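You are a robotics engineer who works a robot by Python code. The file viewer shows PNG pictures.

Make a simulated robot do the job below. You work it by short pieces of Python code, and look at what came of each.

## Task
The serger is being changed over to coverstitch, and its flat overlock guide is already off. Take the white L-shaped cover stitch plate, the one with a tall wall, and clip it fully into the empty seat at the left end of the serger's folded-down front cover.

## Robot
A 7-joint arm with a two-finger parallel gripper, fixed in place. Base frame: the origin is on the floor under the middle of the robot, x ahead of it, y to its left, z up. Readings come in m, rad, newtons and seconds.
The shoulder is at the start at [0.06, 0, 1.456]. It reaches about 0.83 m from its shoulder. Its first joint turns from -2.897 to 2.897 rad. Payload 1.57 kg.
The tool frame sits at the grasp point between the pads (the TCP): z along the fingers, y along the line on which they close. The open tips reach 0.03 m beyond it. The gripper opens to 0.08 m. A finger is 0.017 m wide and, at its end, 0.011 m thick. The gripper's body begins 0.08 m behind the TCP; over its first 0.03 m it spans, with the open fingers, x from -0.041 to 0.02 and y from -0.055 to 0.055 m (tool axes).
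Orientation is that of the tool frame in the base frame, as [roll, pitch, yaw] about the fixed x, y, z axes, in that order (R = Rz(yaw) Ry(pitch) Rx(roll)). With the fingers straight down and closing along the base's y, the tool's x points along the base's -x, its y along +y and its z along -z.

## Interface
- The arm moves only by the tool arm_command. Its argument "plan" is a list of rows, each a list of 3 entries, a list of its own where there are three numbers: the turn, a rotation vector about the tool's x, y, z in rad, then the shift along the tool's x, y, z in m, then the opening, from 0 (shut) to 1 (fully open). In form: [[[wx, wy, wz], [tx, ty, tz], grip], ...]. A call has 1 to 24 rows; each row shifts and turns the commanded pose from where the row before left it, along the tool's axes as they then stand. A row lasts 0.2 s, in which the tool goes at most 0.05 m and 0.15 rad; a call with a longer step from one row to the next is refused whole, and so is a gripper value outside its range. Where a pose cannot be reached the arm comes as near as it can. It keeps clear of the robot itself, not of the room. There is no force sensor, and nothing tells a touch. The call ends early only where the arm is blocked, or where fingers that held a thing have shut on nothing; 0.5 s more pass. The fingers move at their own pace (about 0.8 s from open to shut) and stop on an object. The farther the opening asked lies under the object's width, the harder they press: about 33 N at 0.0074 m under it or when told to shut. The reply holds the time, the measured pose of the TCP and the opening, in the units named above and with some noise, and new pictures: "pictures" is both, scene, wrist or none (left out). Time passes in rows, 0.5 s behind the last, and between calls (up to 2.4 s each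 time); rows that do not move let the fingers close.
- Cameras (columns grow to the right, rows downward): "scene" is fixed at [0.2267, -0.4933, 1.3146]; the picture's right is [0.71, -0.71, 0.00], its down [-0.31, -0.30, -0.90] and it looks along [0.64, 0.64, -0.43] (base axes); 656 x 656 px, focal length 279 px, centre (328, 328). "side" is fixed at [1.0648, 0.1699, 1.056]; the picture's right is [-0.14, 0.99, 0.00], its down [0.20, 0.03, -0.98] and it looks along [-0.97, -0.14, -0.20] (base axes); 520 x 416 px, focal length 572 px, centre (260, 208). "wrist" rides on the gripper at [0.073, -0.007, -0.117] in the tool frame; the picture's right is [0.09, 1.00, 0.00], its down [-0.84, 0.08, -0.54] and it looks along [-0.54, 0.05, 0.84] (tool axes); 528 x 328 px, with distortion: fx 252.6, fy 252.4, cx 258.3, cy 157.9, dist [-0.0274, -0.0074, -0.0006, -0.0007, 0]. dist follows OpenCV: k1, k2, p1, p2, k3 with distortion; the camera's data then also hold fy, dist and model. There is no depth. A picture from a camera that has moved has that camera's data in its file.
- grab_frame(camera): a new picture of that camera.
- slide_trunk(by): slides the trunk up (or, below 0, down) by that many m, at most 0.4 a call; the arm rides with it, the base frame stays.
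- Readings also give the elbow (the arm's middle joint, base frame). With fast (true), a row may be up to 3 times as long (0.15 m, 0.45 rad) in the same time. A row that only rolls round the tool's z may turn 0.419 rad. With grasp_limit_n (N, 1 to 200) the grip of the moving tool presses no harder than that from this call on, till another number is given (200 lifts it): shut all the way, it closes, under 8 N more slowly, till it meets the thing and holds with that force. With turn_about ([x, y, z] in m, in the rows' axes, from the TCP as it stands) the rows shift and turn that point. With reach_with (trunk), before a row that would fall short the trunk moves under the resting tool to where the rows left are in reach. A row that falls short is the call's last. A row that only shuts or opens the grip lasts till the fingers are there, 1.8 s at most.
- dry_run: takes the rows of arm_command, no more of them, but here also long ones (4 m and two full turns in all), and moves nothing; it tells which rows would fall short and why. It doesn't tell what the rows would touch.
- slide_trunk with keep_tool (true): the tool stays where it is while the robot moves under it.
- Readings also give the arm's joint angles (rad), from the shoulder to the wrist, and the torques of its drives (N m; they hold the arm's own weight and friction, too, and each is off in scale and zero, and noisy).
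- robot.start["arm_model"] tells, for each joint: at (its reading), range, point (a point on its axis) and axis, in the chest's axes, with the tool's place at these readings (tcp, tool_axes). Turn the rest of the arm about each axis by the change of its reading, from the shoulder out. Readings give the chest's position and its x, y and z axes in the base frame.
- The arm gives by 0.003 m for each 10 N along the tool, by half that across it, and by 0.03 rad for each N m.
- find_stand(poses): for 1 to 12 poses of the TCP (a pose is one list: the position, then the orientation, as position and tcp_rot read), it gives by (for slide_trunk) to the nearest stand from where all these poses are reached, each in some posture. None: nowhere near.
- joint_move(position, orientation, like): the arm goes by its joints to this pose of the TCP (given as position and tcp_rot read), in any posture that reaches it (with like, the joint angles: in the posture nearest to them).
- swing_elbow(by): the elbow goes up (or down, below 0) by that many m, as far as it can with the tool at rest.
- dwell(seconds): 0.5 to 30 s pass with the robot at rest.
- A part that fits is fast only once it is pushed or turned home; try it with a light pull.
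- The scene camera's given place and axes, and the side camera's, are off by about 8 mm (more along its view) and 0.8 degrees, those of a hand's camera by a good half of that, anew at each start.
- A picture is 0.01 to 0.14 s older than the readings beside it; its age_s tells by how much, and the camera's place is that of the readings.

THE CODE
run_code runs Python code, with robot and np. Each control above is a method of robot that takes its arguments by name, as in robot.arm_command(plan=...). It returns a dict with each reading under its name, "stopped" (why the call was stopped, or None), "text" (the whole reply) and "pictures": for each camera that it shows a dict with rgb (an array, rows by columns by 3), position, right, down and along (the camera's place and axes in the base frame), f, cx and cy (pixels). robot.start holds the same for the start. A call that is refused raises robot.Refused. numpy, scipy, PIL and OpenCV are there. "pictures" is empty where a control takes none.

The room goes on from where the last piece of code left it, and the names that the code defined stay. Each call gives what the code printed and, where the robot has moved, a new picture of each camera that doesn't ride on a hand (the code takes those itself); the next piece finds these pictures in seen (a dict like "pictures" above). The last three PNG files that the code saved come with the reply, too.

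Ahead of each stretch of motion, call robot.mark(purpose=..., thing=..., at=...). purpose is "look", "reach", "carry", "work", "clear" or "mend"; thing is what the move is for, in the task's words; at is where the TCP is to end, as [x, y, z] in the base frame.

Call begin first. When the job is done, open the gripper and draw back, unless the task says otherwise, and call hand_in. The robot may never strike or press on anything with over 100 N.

Request:
begin()

```text
The code runs in /workdir/runs/start0.
clock: 0.0
position: [0.4295, -0.0048, 1.0422]
tcp_rot: [3.14, 0.001, 3.141]
gripper_width: 0.0795
joint angles: [0.305, 0.194, -0.328, 1.827, 0.068, -2.011, 0.045]
joint torques: [0.39, 7.7, -0.01, 5.08, 0.0, 0.04, -0.04]
elbow: [0.1435, -0.0151, 1.1669]
trunk travel left (down, up): [-0.831, 0.159]
chest position: [0.0008, -0.0005, 1.456]
chest axes: [[1.0, 0.0, 0.0], [0.0, 1.0, 0.0], [0.0, 0.0, 1.0]]
at 0 s; pictures: scene, side
```

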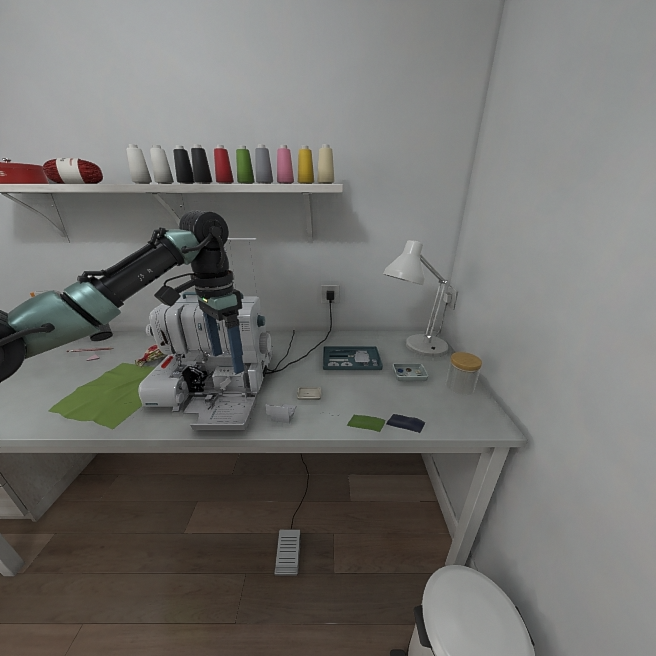

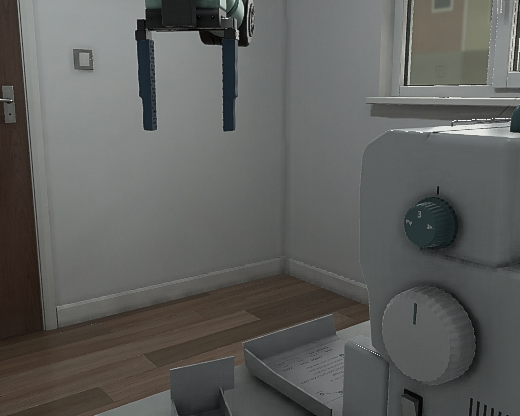

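```python
from PIL import Image
import cv2
print(robot.start.keys())
print(robot.start['text'])
print(robot.start['arm_model'])
def save(rgb,name,box=None,s=1):
    im=Image.fromarray(np.asarray(rgb).astype(np.uint8))
    if box: im=im.crop(box)
    if s!=1: im=im.resize((int(im.width*s),int(im.height*s)),Image.BICUBIC)
    im.save(name)
P0={}
for c in ['scene','side','wrist']:
    r=robot.grab_frame(camera=c)
    P0[c]=r['pictures'][c]
    print({k:v for k,v in P0[c].items() if k!='rgb'})
save(P0['scene']['rgb'],'a.png',(130,280,350,450),5)
save(P0['side']['rgb'],'b.png',(130,280,400,416),4)
save(P0['wrist']['rgb'],'c.png',None,2)
```

```text
dict_keys(['stopped', 'text', 'clock', 'position', 'tcp_rot', 'gripper_width', 'joint angles', 'joint torques', 'elbow', 'trunk travel left (down, up)', 'chest position', 'chest axes', 'pictures', 'arm_model'])
clock: 0.0
position: [0.4295, -0.0048, 1.0422]
tcp_rot: [3.14, 0.001, 3.141]
gripper_width: 0.0795
joint angles: [0.305, 0.194, -0.328, 1.827, 0.068, -2.011, 0.045]
joint torques: [0.39, 7.7, -0.01, 5.08, 0.0, 0.04, -0.04]
elbow: [0.1435, -0.0151, 1.1669]
trunk travel left (down, up): [-0.831, 0.159]
chest position: [0.0008, -0.0005, 1.456]
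chest axes: [[1.0, 0.0, 0.0], [0.0, 1.0, 0.0], [0.0, 0.0, 1.0]]
{'at': [0.30543, 0.19408, -0.3283, 1.82701, 0.06859, -2.0101, 0.04608], 'range': [[-2.86234, 2.86234], [-1.15192, 2.16421], [-2.56563, 2.56563], [0.03491, 2.56563], [-2.86234, 2.86234], [-2.00713, 2.00713], [-3.00197, 3.00197]], 'point': [[0.06, 0.0, 0.09], [0.06, 0.0, 0.0], [0.0766, -0.0052, -0.0883], [0.1449, -0.0165, -0.2888], [0.2446, -0.014, -0.2753], [0.429, -0.0054, -0.1886], [0.429, -0.0055, -0.2586]], 'axis': [[0.0, 0.0, -1.0], [-0.3007, -0.9537, 0.0], [0.184, -0.058, -0.9812], [0.0171, -0.9979, 0.0622], [0.9041, 0.042, 0.4253], [0.0463, -0.9989, 0.0002], [0.0001, -0.0002, -1.0]], 'slides': [False, False, False, False, False, False, False], 'tcp': [0.4291, -0.0055, -0.4136], 'tool_axes': [[-1.0, -0.0002, -0.0001], [-0.0002, 1.0, -0.0002], [0.0001, -0.0002, -1.0]]}
{'position': array([ 0.2267, -0.4933,  1.3146]), 'right': array([ 0.7066, -0.7076,  0.    ]), 'down': array([-0.3051, -0.3046, -0.9023]), 'along': array([ 0.6385,  0.6375, -0.4311]), 'f': 279.2, 'cx': 328.0, 'cy': 328.0, 'age_s': 0.041}
{'position': array([1.0648, 0.1699, 1.056 ]), 'right': array([-0.1411,  0.99  ,  0.    ]), 'down': array([ 0.1974,  0.0281, -0.9799]), 'along': array([-0.9701, -0.1383, -0.1994]), 'f': 571.5, 'cx': 260.0, 'cy': 208.0, 'age_s': 0.053}
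{'position': array([ 0.3561, -0.012 ,  1.1613]), 'right': array([-9.230e-02,  9.957e-01,  9.000e-04]), 'down': array([0.8372, 0.0772, 0.5415]), 'along': array([ 0.5391,  0.0506, -0.8407]), 'f': 252.6, 'cx': 258.3, 'cy': 157.9, 'fy': 252.4, 'dist': array([-0.0274, -0.0074, -0.0006, -0.0007,  0.    ]), 'model': 'radial', 'age_s': 0.041}
at 0 s; pictures: a.png, b.png, c.png
```

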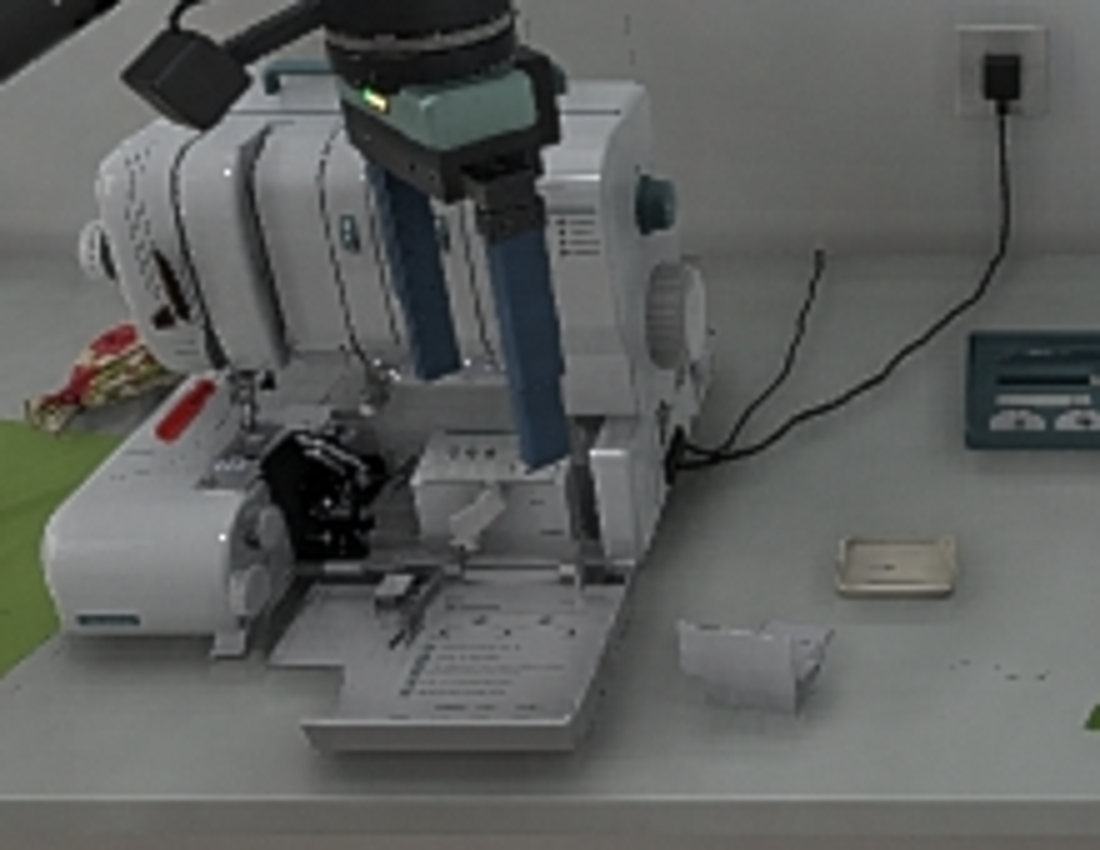

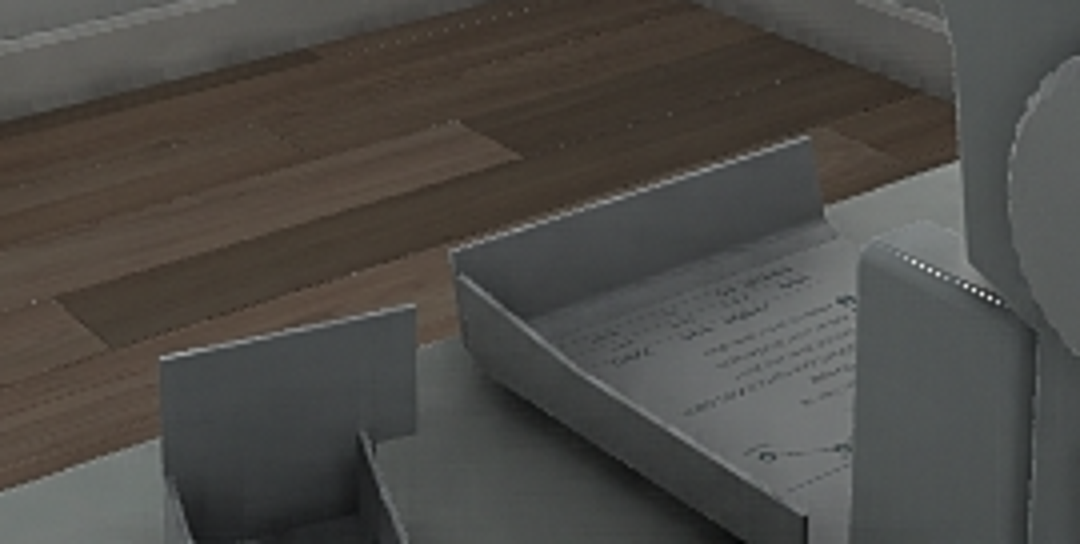

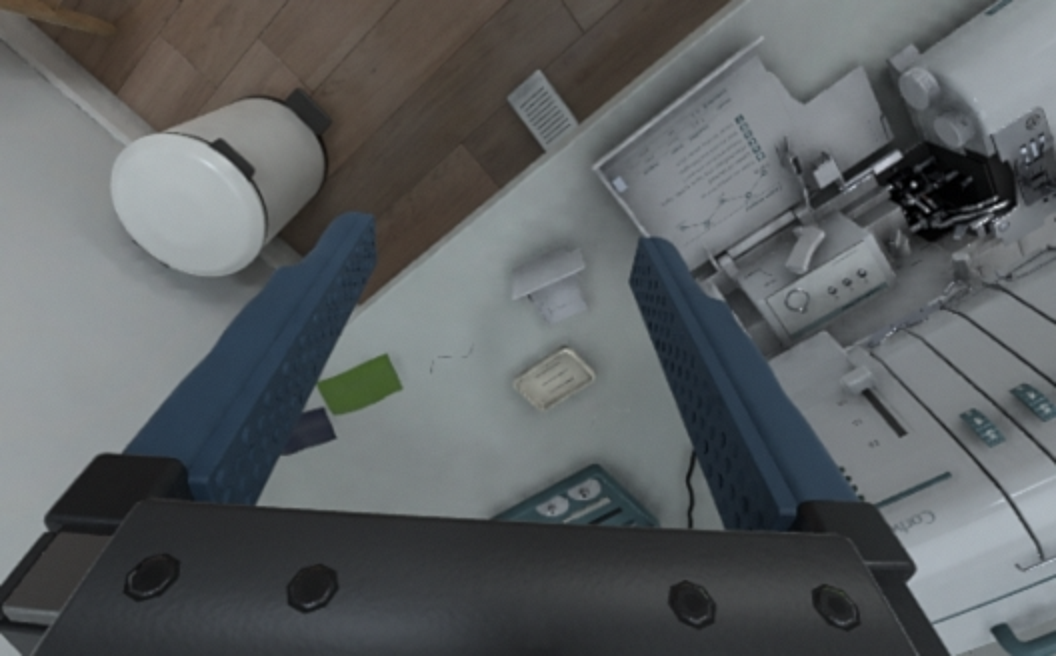

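```python
def avg(c,n=8):
    L=[robot.grab_frame(camera=c)['pictures'][c] for i in range(n)]
    p=dict(L[-1]); p['rgb']=np.mean([l['rgb'].astype(float) for l in L],0)
    for k in ['position','right','down','along']: p[k]=np.mean([l[k] for l in L],0)
    return p
def save(rgb,name,box=None,s=1,lo=None,hi=None):
    a=np.asarray(rgb).astype(np.float32)
    if box: a=a[box[1]:box[3],box[0]:box[2]]
    if s!=1: a=cv2.resize(a,None,fx=s,fy=s,interpolation=cv2.INTER_CUBIC)
    if lo is not None: a=(a-lo)/(hi-lo)*255
    Image.fromarray(np.clip(a,0,255).astype(np.uint8)).save(name)
A0={c:avg(c) for c in ['scene','side','wrist']}
save(A0['scene']['rgb'],'a.png',(170,375,310,440),9,30,170)
save(A0['wrist']['rgb'],'b.png',(330,0,480,130),8,20,190)
save(A0['wrist']['rgb'],'c.png',(240,110,320,215),9,60,190)
```

```text
at 0 s; pictures: a.png, b.png, c.png
```

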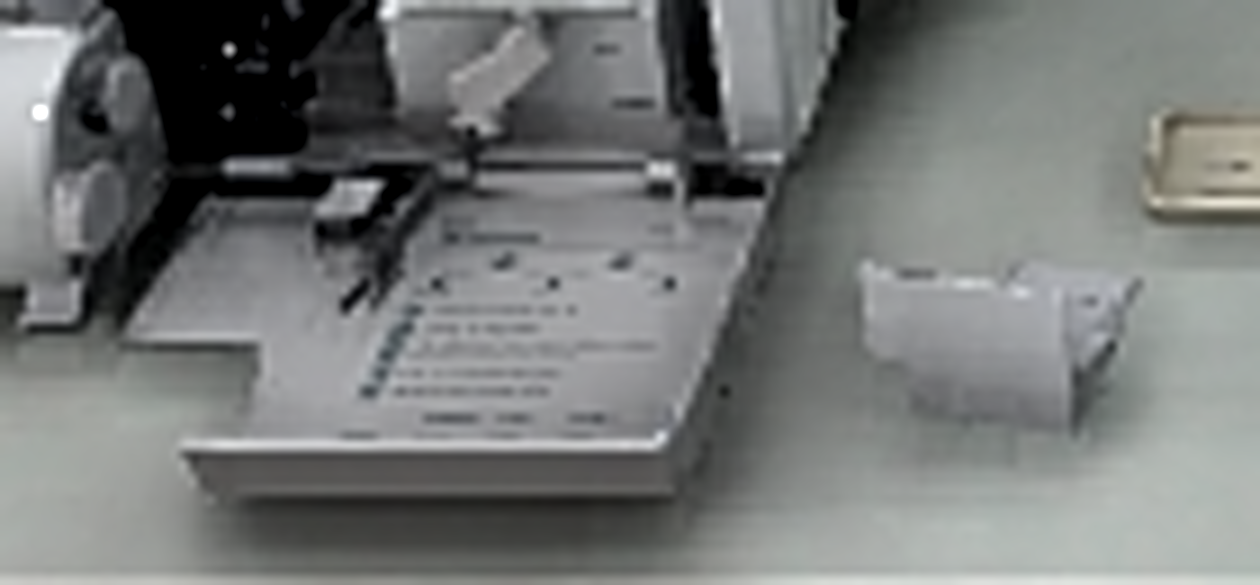

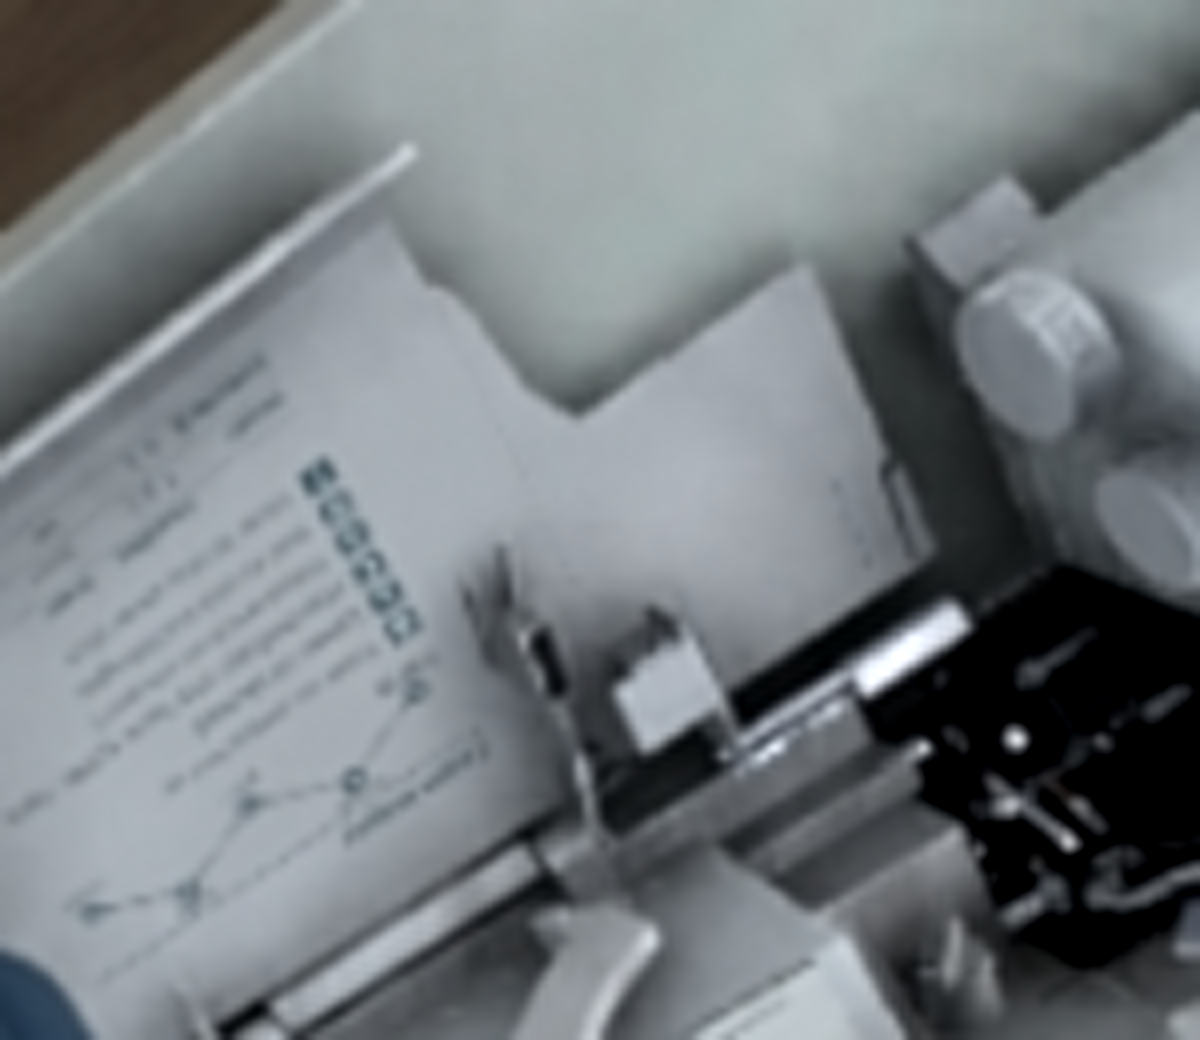

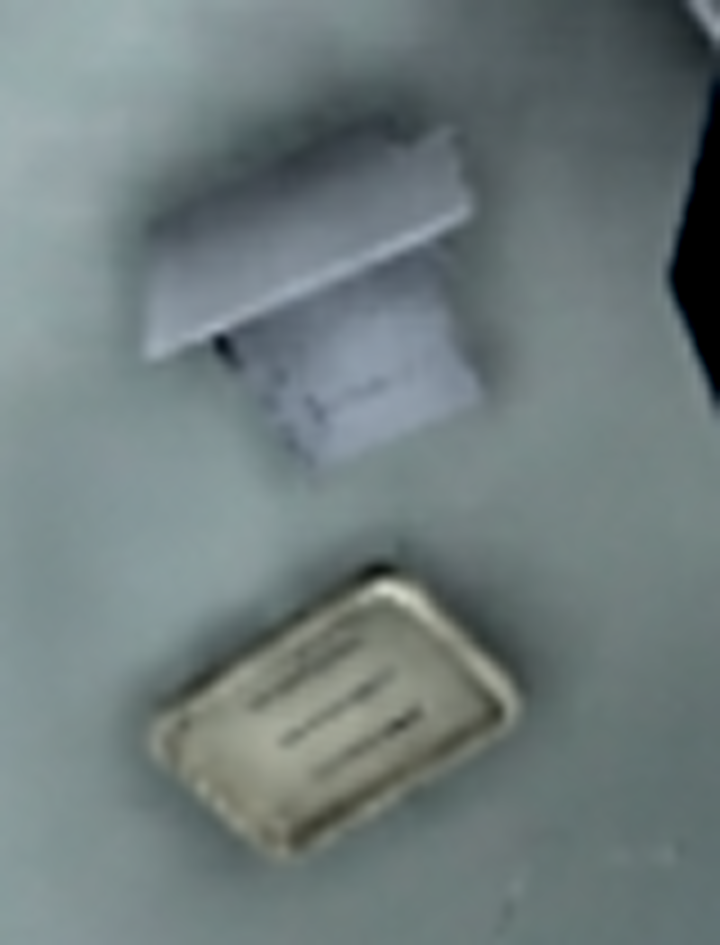

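```python
from scipy.spatial.transform import Rotation as Rot
np.set_printoptions(precision=4,suppress=True,linewidth=150)
def Kof(p): return np.array([[p['f'],0,p['cx']],[0,p.get('fy',p['f']),p['cy']],[0,0,1.]])
def ray(p,u,v):
    d=p.get('dist',None)
    d=np.zeros(5) if d is None else np.array(d)
    x,y=cv2.undistortPoints(np.array([[[u,v]]],float),Kof(p),d)[0,0]
    r=p['right']*x+p['down']*y+p['along']
    return np.array(p['position']),r/np.linalg.norm(r)
def proj(p,X):
    X=np.atleast_2d(X)-p['position']
    c=np.stack([X@p['right'],X@p['down'],X@p['along']],1)
    d=p.get('dist',None)
    d=np.zeros(5) if d is None else np.array(d)
    return cv2.projectPoints(c,np.zeros(3),np.zeros(3),Kof(p),d)[0][:,0]
def tri(obs):
    A=np.zeros((3,3));b=np.zeros(3)
    for p,u,v in obs:
        o,r=ray(p,u,v);M=np.eye(3)-np.outer(r,r);A+=M;b+=M@o
    X=np.linalg.solve(A,b)
    return X,[ (proj(p,X)[0]-[u,v]).round(1) for p,u,v in obs]
def onz(p,u,v,z):
    o,r=ray(p,u,v);return o+r*(z-o[2])/r[2]
S,D,W=A0['scene'],A0['side'],A0['wrist']
print('plate L',tri([(S,265.9,405),(W,292,132.8),(D,233.8,356.3)]))
print('plate R',tri([(S,288.1,407.4),(W,256.1,149.3),(D,170.3,369.5)]))
print('cover top L',tri([(S,190.2,425),(W,381.3,18.3),(D,332.3,314.3)]))
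print('cover top R',tri([(S,244.5,424.5),(W,296.5,83),(D,242.7,343)]))
print('notch in',tri([(S,199,413.3),(W,401.8,51.5)]))
print('notch out',tri([(S,183.8,413),(W,430.3,32.5)]))
save(D['rgb'],'a.png',(150,300,350,416),6,20,150)
```

```text
plate L (array([0.5365, 0.0625, 0.7897]), [array([-0.4, -1.8]), array([ 1.2, -2. ]), array([-5.1,  3. ])])
plate R (array([0.5725, 0.0073, 0.7912]), [array([-0.2, -1.2]), array([ 1.5, -1.9]), array([-4.9,  1.5])])
cover top L (array([0.3621, 0.1602, 0.7692]), [array([-0.9, -1.8]), array([ 0.7, -1.2]), array([-3.2,  3.4])])
cover top R (array([0.4628, 0.0589, 0.7698]), [array([-1.2, -1.4]), array([ 0.8, -0.7]), array([-4.4,  3. ])])
notch in (array([0.4072, 0.2258, 0.7314]), [array([-0.,  0.]), array([-0.1,  0. ])])
notch out (array([0.3756, 0.261 , 0.73  ]), [array([-0.3,  0.1]), array([-0.4,  0.5])])
at 0 s; pictures: a.png
```

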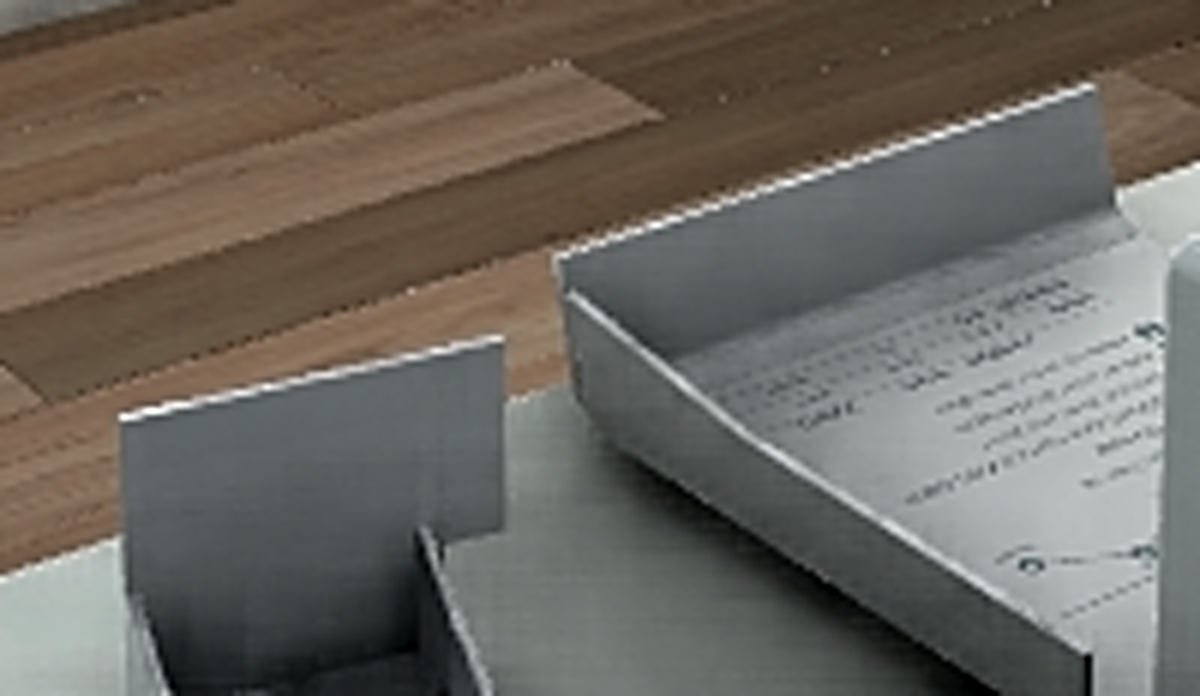

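```python
U=np.array([0.7071,-0.7071,0]);V=np.array([0.7071,0.7071,0]);Z=np.array([0,0,1.])
def Rdown(ydeg):
    a=np.radians(ydeg);y=np.array([np.cos(a),np.sin(a),0]);z=np.array([0,0,-1.]);return np.stack([np.cross(y,z),y,z],1)
def rpy(R): return Rot.from_matrix(R).as_euler('xyz').tolist()
for off in [0,180]:
    poses=[[0.555,0.035,0.78]+rpy(Rdown(33+off)),[0.555,0.035,0.85]+rpy(Rdown(33+off)),[0.34,0.185,0.78]+rpy(Rdown(45+off)),[0.34,0.185,0.84]+rpy(Rdown(45+off)),[0.31,0.155,0.79]+rpy(Rdown(45+off))]
    print(robot.find_stand(poses=poses)['text'])
def uvz(X): return np.array([X@U,X@V,X[2]])
def xyz(u,v,z): return u*U+v*V+z*Z
def ortho(p,u0,u1,v0,v1,z,res=0.0002):
    us=np.arange(u0,u1,res);vs=np.arange(v1,v0,-res)
    uu,vv=np.meshgrid(us,vs)
    X=uu[...,None]*U+vv[...,None]*V+z*Z
    q=proj(p,X.reshape(-1,3)).reshape(uu.shape+(2,)).astype(np.float32)
    return cv2.remap(np.asarray(p['rgb']).astype(np.float32),q[...,0],q[...,1],cv2.INTER_CUBIC)
for n,o in [('block',[(S,208.4,396.5),(W,413.3,86)]),('notch in',[(S,199,413.3),(W,401.8,51.5)]),('notch out',[(S,183.8,413),(W,430.3,32.5)]),('ctl',[(S,190.2,425),(W,381.3,18.3)]),('hingeL',[(S,192,396.5),(W,446.5,69)]),('pl',[(S,265.9,405),(W,292,132.8)]),('pr',[(S,288.1,407.4),(W,256.1,149.3)]),('pbr',[(S,289,422.3),(W,256,135)]),('cloth',[(S,347,425),(W,193,177)])]:
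    X,e=tri(o);print(n,uvz(X),e)
save(ortho(W,0.04,0.32,0.34,0.56,0.732,0.00025),'a.png',None,1,20,190)
save(ortho(S,0.04,0.32,0.34,0.56,0.732,0.00025),'b.png',None,1,20,190)
```

```text
by: -0.4
by: -0.4
block [0.1397 0.5021 0.7497] [array([ 0.4, -0.2]), array([ 0.4, -0.7])]
notch in [0.1283 0.4476 0.7314] [array([-0.,  0.]), array([-0.1,  0. ])]
notch out [0.081  0.4501 0.73  ] [array([-0.3,  0.1]), array([-0.4,  0.5])]
ctl [0.1412 0.3734 0.7589] [array([0., 0.]), array([-0., -0.])]
hingeL [0.0799 0.5181 0.7367] [array([ 0.6, -0.2]), array([ 0.8, -1. ])]
pl [0.3377 0.4257 0.7843] [array([ 0.8, -0.7]), array([ 0.3, -1.7])]
pr [0.4021 0.4093 0.7902] [array([ 0.7, -0.8]), array([ 0.2, -1.6])]
pbr [0.4021 0.4086 0.7374] [array([ 0.9, -0.9]), array([ 0.3, -1.8])]
cloth [0.5649 0.3985 0.7389] [array([ 0.9, -1.4]), array([ 0.2, -2.1])]
at 0 s; pictures: scene, side, a.png, b.png
```

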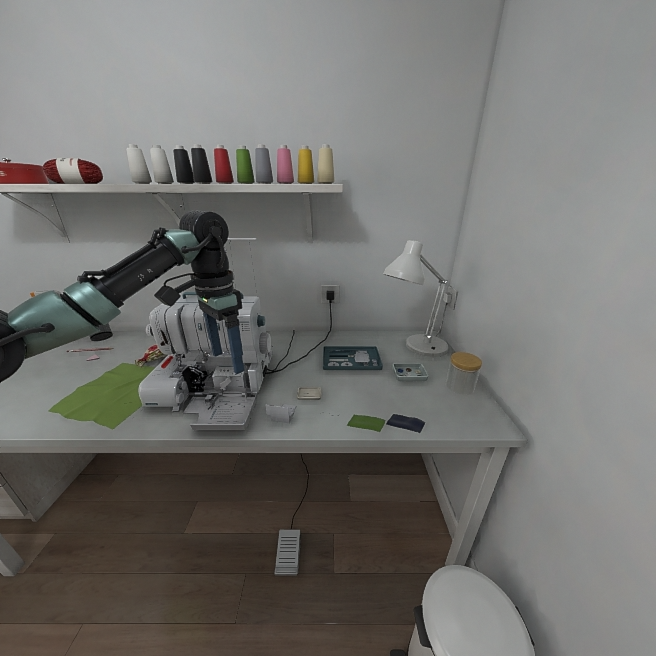

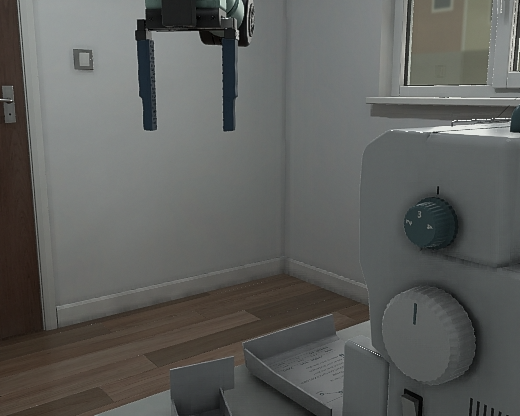

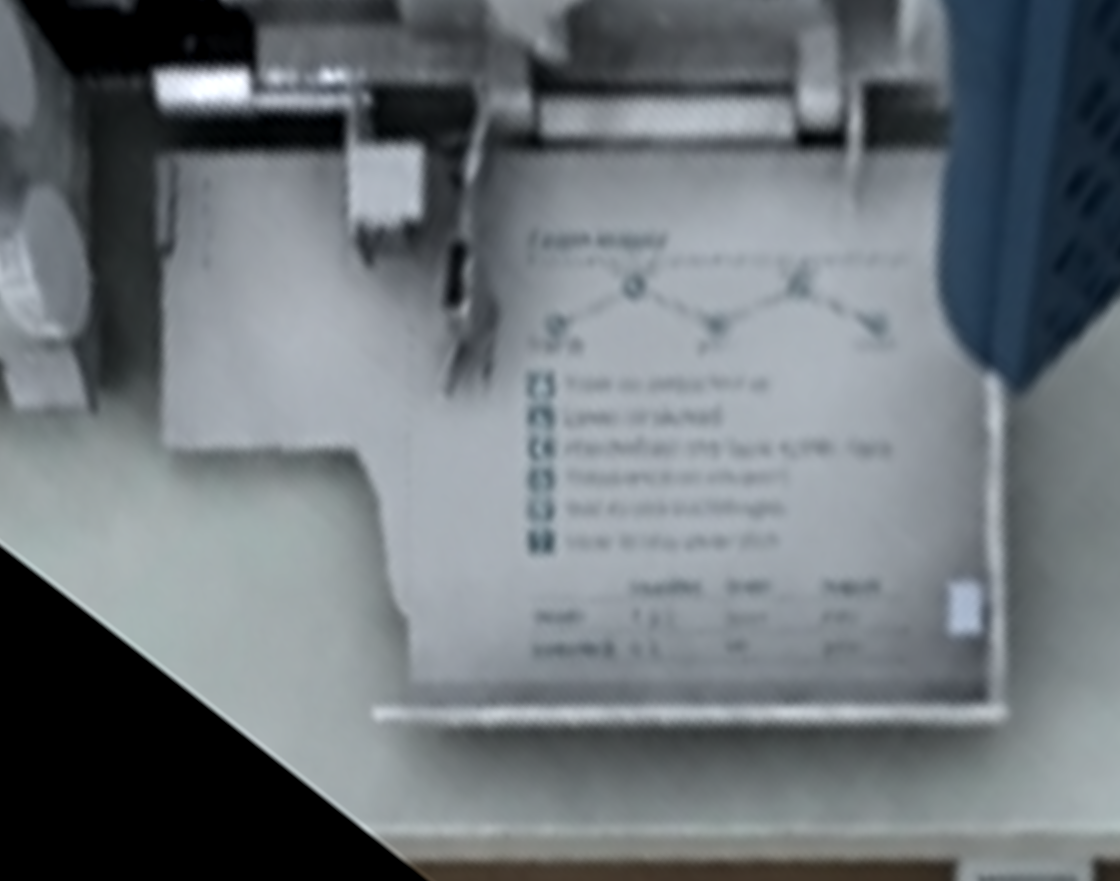

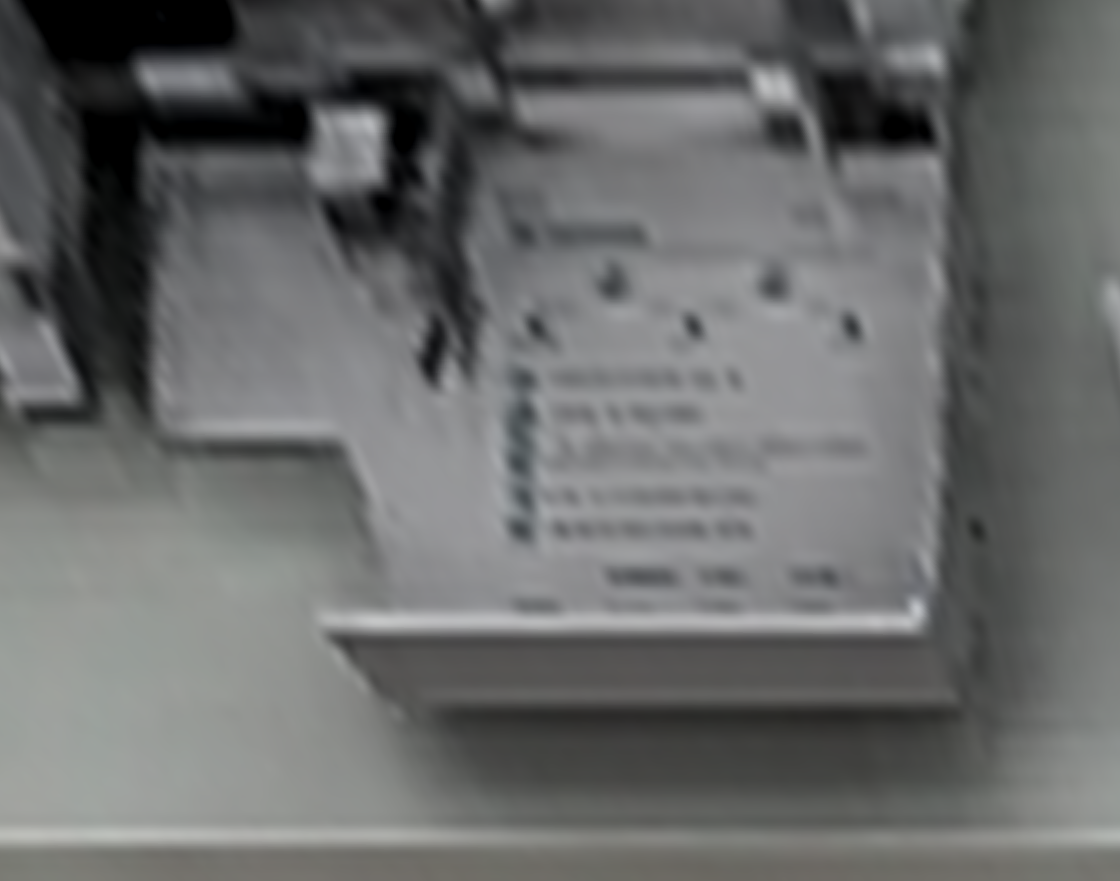

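```python
from scipy.optimize import least_squares
AM=robot.start['arm_model']
def fk(q,chest):
    R=np.eye(3);t=np.zeros(3);pts=[]
    for i in range(7):
        p=R@np.array(AM['point'][i])+t;a=R@np.array(AM['axis'][i]);pts.append(p+chest)
        Ri=Rot.from_rotvec(a/np.linalg.norm(a)*(q[i]-AM['at'][i])).as_matrix()
        R=Ri@R;t=Ri@(t-p)+p
    return R@np.array(AM['tcp'])+t+chest,R@np.array(AM['tool_axes']).T,np.array(pts)
rg=np.array(AM['range'])
def ik(p,R,chest,q0=None):
    q0=np.clip(np.array(AM['at'] if q0 is None else q0),rg[:,0]+.01,rg[:,1]-.01)
    def f(q):
        a,b,_=fk(q,chest);return np.r_[a-p,0.3*Rot.from_matrix(b@R.T).as_rotvec(),0.002*(q-q0)]
    s=least_squares(f,q0,bounds=(rg[:,0],rg[:,1]));return s.x,np.linalg.norm(s.fun[:6])
for dz in [-0.17,-0.2,-0.25,-0.3,-0.4]:
    ch=np.array([0,0,1.456+dz]);print(dz)
    for p,y in [([0.555,0.035,0.79],33),([0.555,0.035,0.85],33),([0.34,0.185,0.79],45),([0.34,0.185,0.84],45),([0.39,0.24,0.79],45),([0.31,0.155,0.79],45)]:
        q,e=ik(np.array(p),Rdown(y),ch);print('  ',p,q.round(2),round(e,4),fk(q,ch)[2][3].round(2))
for p,y in [([0.555,0.035,0.79],33),([0.555,0.035,0.85],33),([0.34,0.185,0.79],45),([0.34,0.185,0.84],45),([0.39,0.24,0.79],45),([0.31,0.155,0.79],45)]:
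    print(p,robot.find_stand(poses=[p+rpy(Rdown(y))])['text'])
```

```text
-0.17
   [0.555, 0.035, 0.79] [-0.    0.62 -0.14  0.91  0.08 -1.53  1.11] 0.0001 [0.26 0.   1.06]
   [0.555, 0.035, 0.85] [ 0.    0.61 -0.12  1.13  0.07 -1.73  1.11] 0.0 [0.26 0.   1.06]
   [0.34, 0.185, 0.79] [ 0.    0.02 -0.6   1.75  0.01 -1.77  1.38] 0.0 [0.09 0.02 0.99]
   [0.34, 0.185, 0.84] [-0.03  0.05 -0.57  1.88  0.03 -1.93  1.4 ] 0.0 [0.1  0.02 0.99]
   [0.39, 0.24, 0.79] [-0.3   0.28 -0.42  1.45  0.11 -1.7   1.51] 0.0 [0.16 0.04 1.01]
   [0.31, 0.155, 0.79] [ 0.19 -0.16 -0.66  1.89 -0.1  -1.77  1.23] 0.0 [0.04 0.02 0.99]
-0.2
   [0.555, 0.035, 0.79] [ 0.    0.61 -0.13  1.03  0.08 -1.63  1.11] 0.0 [0.26 0.   1.03]
   [0.555, 0.035, 0.85] [-0.    0.62 -0.11  1.21  0.07 -1.82  1.11] 0.0 [0.26 0.   1.03]
   [0.34, 0.185, 0.79] [-0.02  0.04 -0.58  1.83  0.02 -1.86  1.39] 0.0 [0.1  0.02 0.96]
   [0.34, 0.185, 0.84] [ 0.56  0.21 -1.26  1.95  0.22 -2.01  1.58] 0.0003 [ 0.14 -0.01  0.96]
   [0.39, 0.24, 0.79] [-0.3   0.29 -0.41  1.53  0.12 -1.8   1.51] 0.0 [0.16 0.04 0.98]
   [0.31, 0.155, 0.79] [ 0.17 -0.14 -0.66  1.98 -0.09 -1.87  1.25] 0.0 [0.05 0.02 0.96]
-0.25
   [0.555, 0.035, 0.79] [-0.    0.61 -0.12  1.18  0.07 -1.79  1.11] 0.0 [0.26 0.   0.98]
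   [0.555, 0.035, 0.85] [-0.02  0.66 -0.08  1.31  0.06 -1.97  1.1 ] 0.0 [0.27 0.01 0.99]
   [0.34, 0.185, 0.79] [ 0.56  0.21 -1.26  1.95  0.22 -2.01  1.58] 0.0003 [ 0.14 -0.01  0.91]
   [0.34, 0.185, 0.84] [ 0.59  0.6  -1.48  2.05  0.67 -2.01  1.98] 0.0001 [ 0.22 -0.07  0.96]
   [0.39, 0.24, 0.79] [-0.33  0.32 -0.37  1.66  0.12 -1.95  1.52] 0.0 [0.17 0.05 0.93]
   [0.31, 0.155, 0.79] [ 0.89 -0.27 -1.28  2.1  -0.28 -2.01  1.05] 0.0001 [0.04 0.07 0.91]
-0.3
   [0.555, 0.035, 0.79] [-0.01  0.65 -0.09  1.29  0.06 -1.94  1.1 ] 0.0 [0.27 0.01 0.94]
   [0.555, 0.035, 0.85] [ 0.35  0.83 -0.7   1.37  0.55 -2.01  1.41] 0.0001 [ 0.29 -0.06  0.97]
   [0.34, 0.185, 0.79] [ 0.59  0.6  -1.48  2.05  0.67 -2.01  1.98] 0.0001 [ 0.22 -0.07  0.91]
   [0.34, 0.185, 0.84] [ 0.53  0.82 -1.46  2.11  0.93 -2.01  2.18] 0.0001 [ 0.27 -0.09  0.95]
   [0.39, 0.24, 0.79] [ 0.14  0.57 -1.03  1.75  0.53 -2.01  1.84] 0.0001 [0.24 0.   0.91]
   [0.31, 0.155, 0.79] [ 1.21 -0.62 -1.45  2.2  -0.69 -2.01  0.66] 0.0001 [0.03 0.17 0.91]
-0.4
   [0.555, 0.035, 0.79] [ 0.46  0.99 -0.89  1.4   0.8  -2.01  1.55] 0.0001 [ 0.3  -0.09  0.91]
   [0.555, 0.035, 0.85] [ 0.51  1.2  -1.02  1.41  1.07 -2.01  1.67] 0.0001 [ 0.32 -0.12  0.96]
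   [0.34, 0.185, 0.79] [ 0.48  1.   -1.39  2.15  1.16 -2.01  2.32] 0.0001 [ 0.3  -0.09  0.9 ]
   [0.34, 0.185, 0.84] [-1.6   1.16  1.3   2.16 -1.35 -2.01  0.33] 0.0 [0.08 0.28 0.94]
   [0.39, 0.24, 0.79] [-1.48  1.    1.22  1.85 -1.06 -2.01  0.64] 0.0001 [0.11 0.25 0.9 ]
   [0.31, 0.155, 0.79] [ 1.42 -1.01 -1.67  2.31 -1.19 -2.01  0.31] 0.0001 [0.05 0.26 0.9 ]
[0.555, 0.035, 0.79] by: -0.4
[0.555, 0.035, 0.85] by: -0.4
[0.34, 0.185, 0.79] by: -0.1
[0.34, 0.185, 0.84] by: -0.1
[0.39, 0.24, 0.79] by: -0.2
[0.31, 0.155, 0.79] by: -0.1
at 0 s; pictures: scene, side
```

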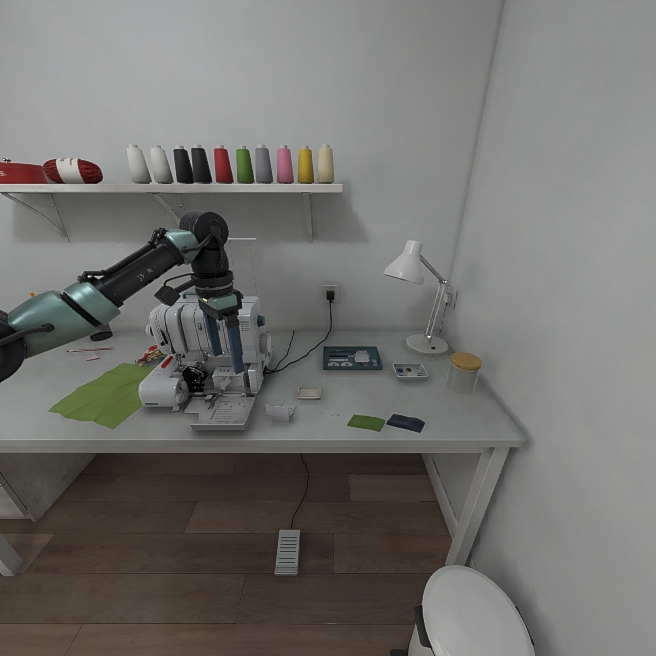

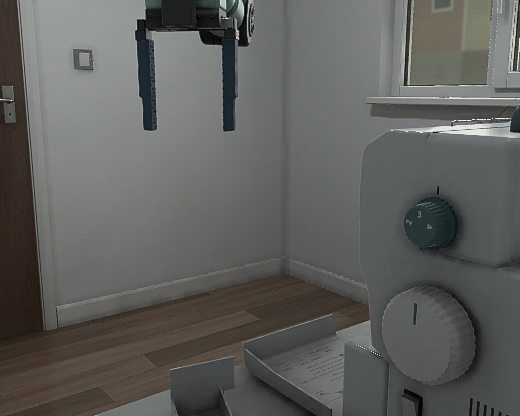

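```python
robot.mark(purpose="reach",thing="cover stitch plate",at=[0.43,-0.005,0.862])
r=robot.slide_trunk(by=-0.18);print(r['text'])
W1=avg('wrist')
save(W1['rgb'],'a.png',None,2.5)
save(ortho(W1,0.04,0.32,0.34,0.56,0.732,0.00025),'b.png',None,1,20,190)
```

```text
clock: 2.5
position: [0.4286, -0.0063, 0.8612]
tcp_rot: [3.14, 0.001, 3.141]
gripper_width: 0.0795
joint angles: [0.3, 0.194, -0.323, 1.831, 0.068, -2.014, 0.045]
joint torques: [0.03, 8.26, 0.28, 5.24, -0.08, 0.03, -0.08]
elbow: [0.1434, -0.0176, 0.9868]
trunk travel left (down, up): [-0.651, 0.339]
chest position: [-0.0003, 0.0005, 1.2748]
chest axes: [[1.0, 0.0, -0.0001], [0.0, 1.0, 0.0], [0.0001, 0.0, 1.0]]
at 2 s; pictures: scene, side, a.png, b.png
```

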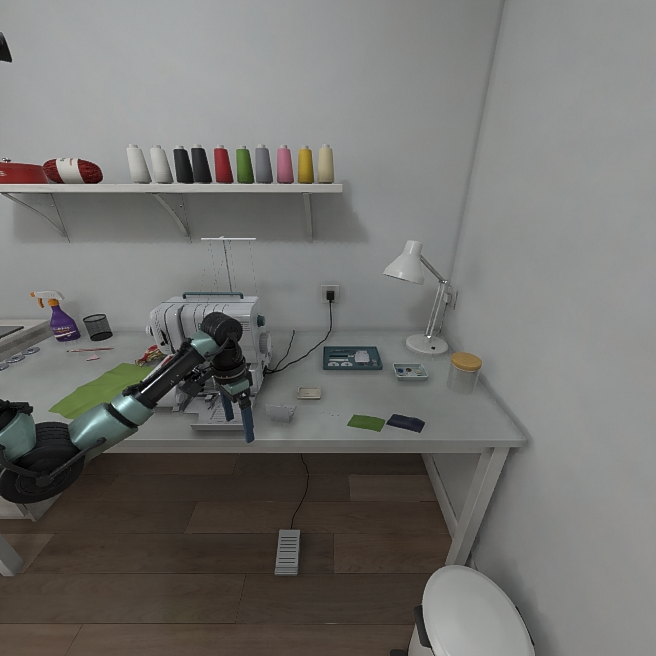

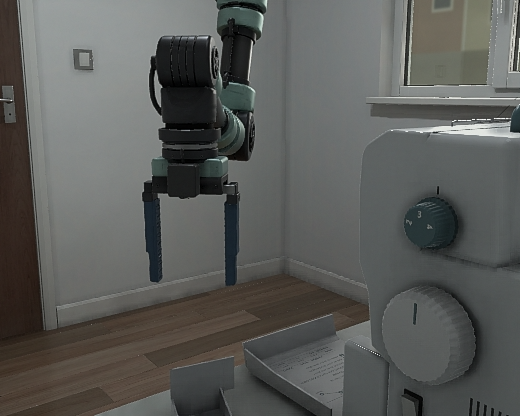

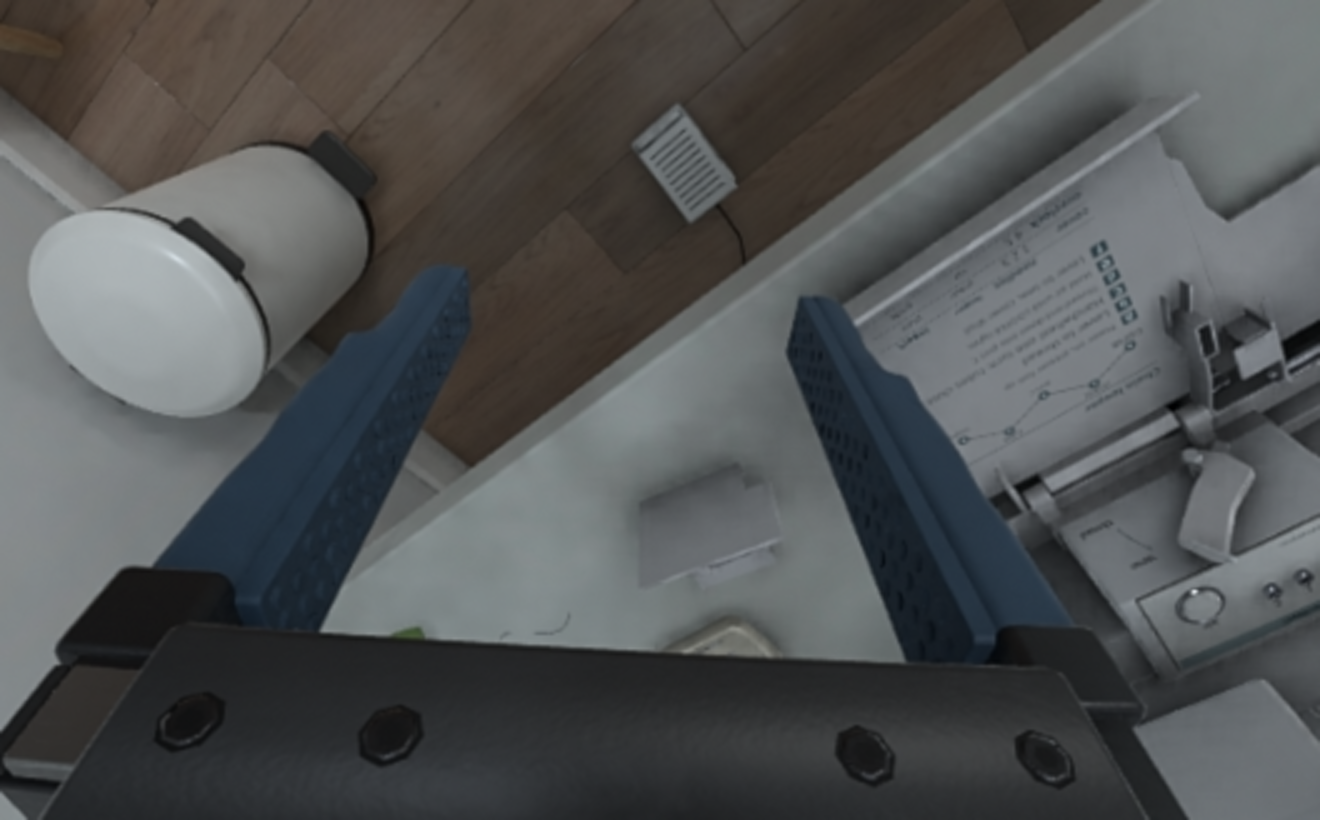

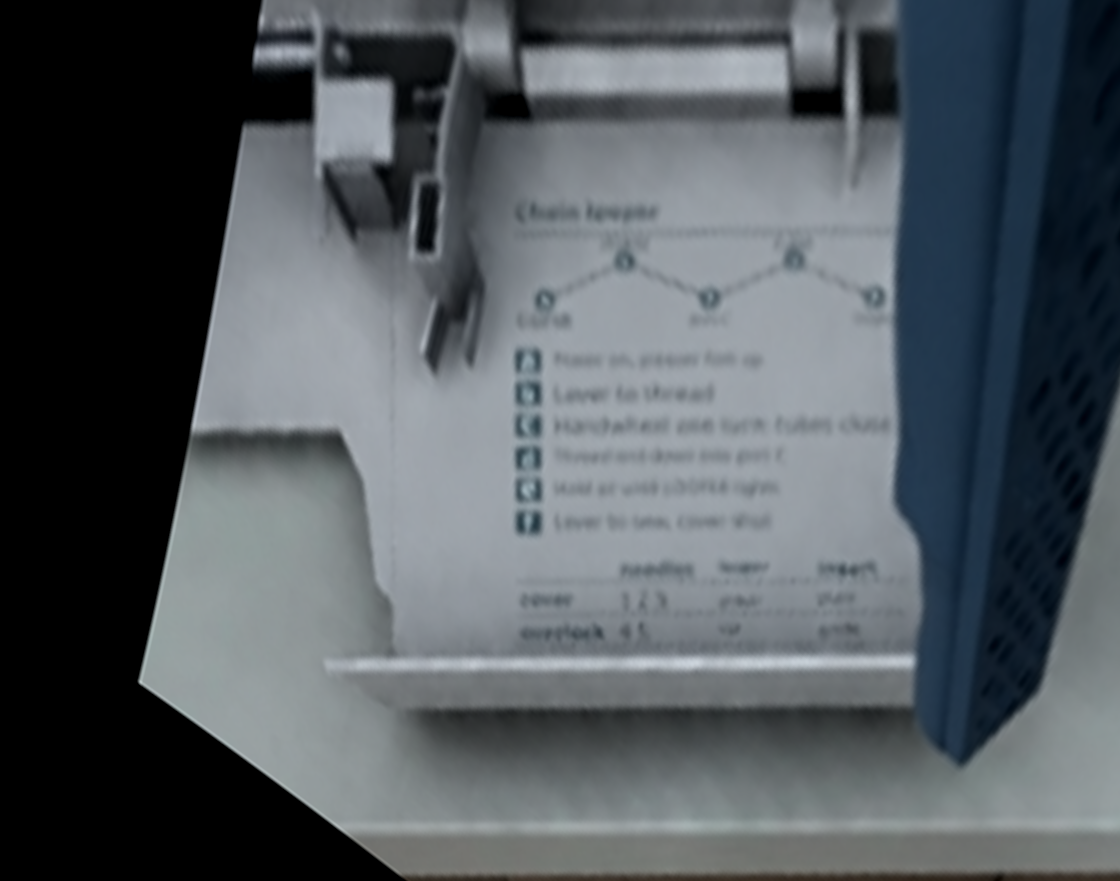

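```python
from scipy.spatial.transform import Slerp
cur={'p':np.array(r['position']),'R':Rot.from_euler('xyz',r['tcp_rot']).as_matrix(),'g':1.0}
def rows_to(wps,start=None,ds=0.03,da=0.12):
    p0,R0,g0=(cur['p'],cur['R'],cur['g']) if start is None else start
    rows=[]
    for w in wps:
        p1,R1,g1=w[:3];d=w[3] if len(w)>3 else ds
        ang=np.linalg.norm(Rot.from_matrix(R0.T@R1).as_rotvec())
        n=max(1,int(np.ceil(max(np.linalg.norm(p1-p0)/d,ang/da)-1e-6)))
        rv=Rot.from_matrix(R0.T@R1).as_rotvec()/n
        Rc=R0.copy()
        for i in range(n):
            rows.append([rv.tolist(),(Rc.T@(p1-p0)/n).tolist(),float(g0+(g1-g0)*(i+1)/n)])
            Rc=Rc@Rot.from_rotvec(rv).as_matrix()
        p0,R0,g0=p1,R1,g1
    return rows
def go(wps,**kw):
    rows=rows_to(wps)
    r=robot.arm_command(plan=rows,**kw)
    cur['p'],cur['R'],cur['g']=wps[-1][:3]
    pm=np.array(r['position']);Rm=Rot.from_euler('xyz',r['tcp_rot']).as_matrix()
    print(r['text']);print('rows',len(rows),'uvz',uvz(pm),'err uvz mm',uvz(pm-cur['p'])*1000,'rot err uvz',uvz(Rot.from_matrix(Rm@cur['R'].T).as_rotvec()))
    return r
look=(xyz(0.125,0.445,0.815),Rdown(45),1.0)
print(robot.dry_run(plan=rows_to([look]))['text'])
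print(robot.dry_run(plan=rows_to([look,(np.array([0.555,0.035,0.85]),Rdown(33),1.0),(np.array([0.555,0.035,0.79]),Rdown(33),1.0)],ds=0.1,da=0.5))['text'])
print(robot.dry_run(plan=rows_to([look,(np.array([0.555,0.035,0.85]),Rdown(213),1.0),(np.array([0.555,0.035,0.79]),Rdown(213),1.0)],ds=0.1,da=0.5))['text'])
for n,o in [('pl',[(W,292,132.8),(W1,312.5,215)]),('pr',[(W,256.1,149.3),(W1,256,235)]),('ctl',[(W,381.3,18.3),(W1,479,38)]),('ni',[(W,401.8,51.5),(W1,491,88.5)]),('thread guide',[(W,482,130),(S,204.5,359)])]:
    X,e=tri(o);print(n,uvz(X),e)
```

```text
every row is in reach
every row is in reach
every row is in reach
pl [0.3374 0.4217 0.7969] [array([-0.,  0.]), array([0., 0.])]
pr [0.4022 0.4093 0.7955] [array([ 0.1, -0. ]), array([-0.2,  0. ])]
ctl [0.1462 0.3676 0.7761] [array([ 0. , -0.2]), array([-0.1,  0.3])]
ni [0.1331 0.4399 0.7474] [array([-0., -0.]), array([-0. ,  0.1])]
thread guide [0.1115 0.5773 0.8377] [array([-0.7,  1.1]), array([-0.5,  0.2])]
at 2 s; pictures: scene, side
```

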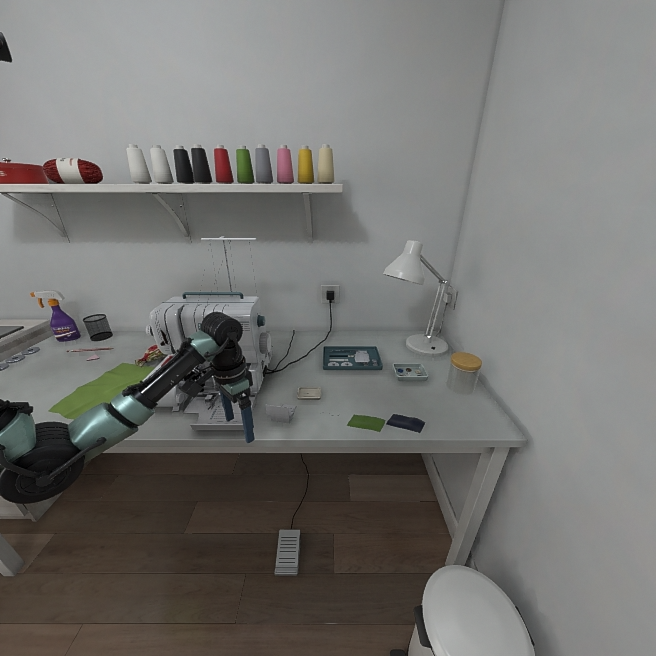

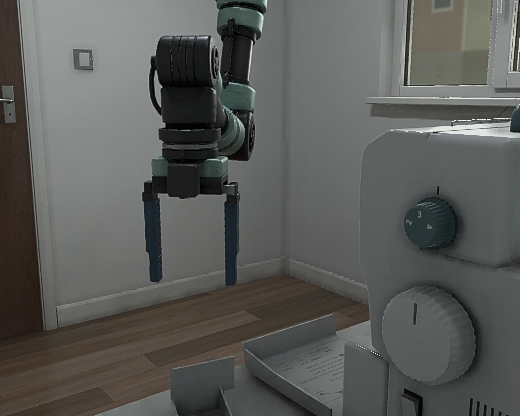

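```python
look=(xyz(0.125,0.44,0.825),Rdown(45),1.0)
robot.mark(purpose="look",thing="empty seat on the front cover",at=look[0].tolist())
r=go([look])
W2=avg('wrist')
save(W2['rgb'],'a.png',None,2.5)
save(ortho(W2,0.05,0.22,0.35,0.54,0.747,0.00017),'b.png',None,1,20,190)
```

```text
clock: 4.7
position: [0.3998, 0.2241, 0.8247]
tcp_rot: [-3.136, 0.003, 2.357]
gripper_width: 0.0795
joint angles: [-0.236, 0.298, -0.433, 1.581, 0.127, -1.855, 1.473]
joint torques: [0.22, 8.94, 0.21, 5.3, -0.08, -0.04, -0.03]
elbow: [0.1673, 0.0389, 0.9951]
joints allow a turn about the tool's z of: [1.571, -5.236]
trunk travel left (down, up): [-0.651, 0.339]
chest position: [0.0005, 0.0001, 1.275]
chest axes: [[1.0, 0.0, 0.0], [0.0, 1.0, 0.0], [0.0, 0.0, 1.0]]
rows 8 uvz [0.1242 0.4412 0.8247] err uvz mm [-0.7601  1.1681 -0.3   ] rot err uvz [-0.0056 -0.003   0.0008]
at 5 s; pictures: scene, side, a.png, b.png
```

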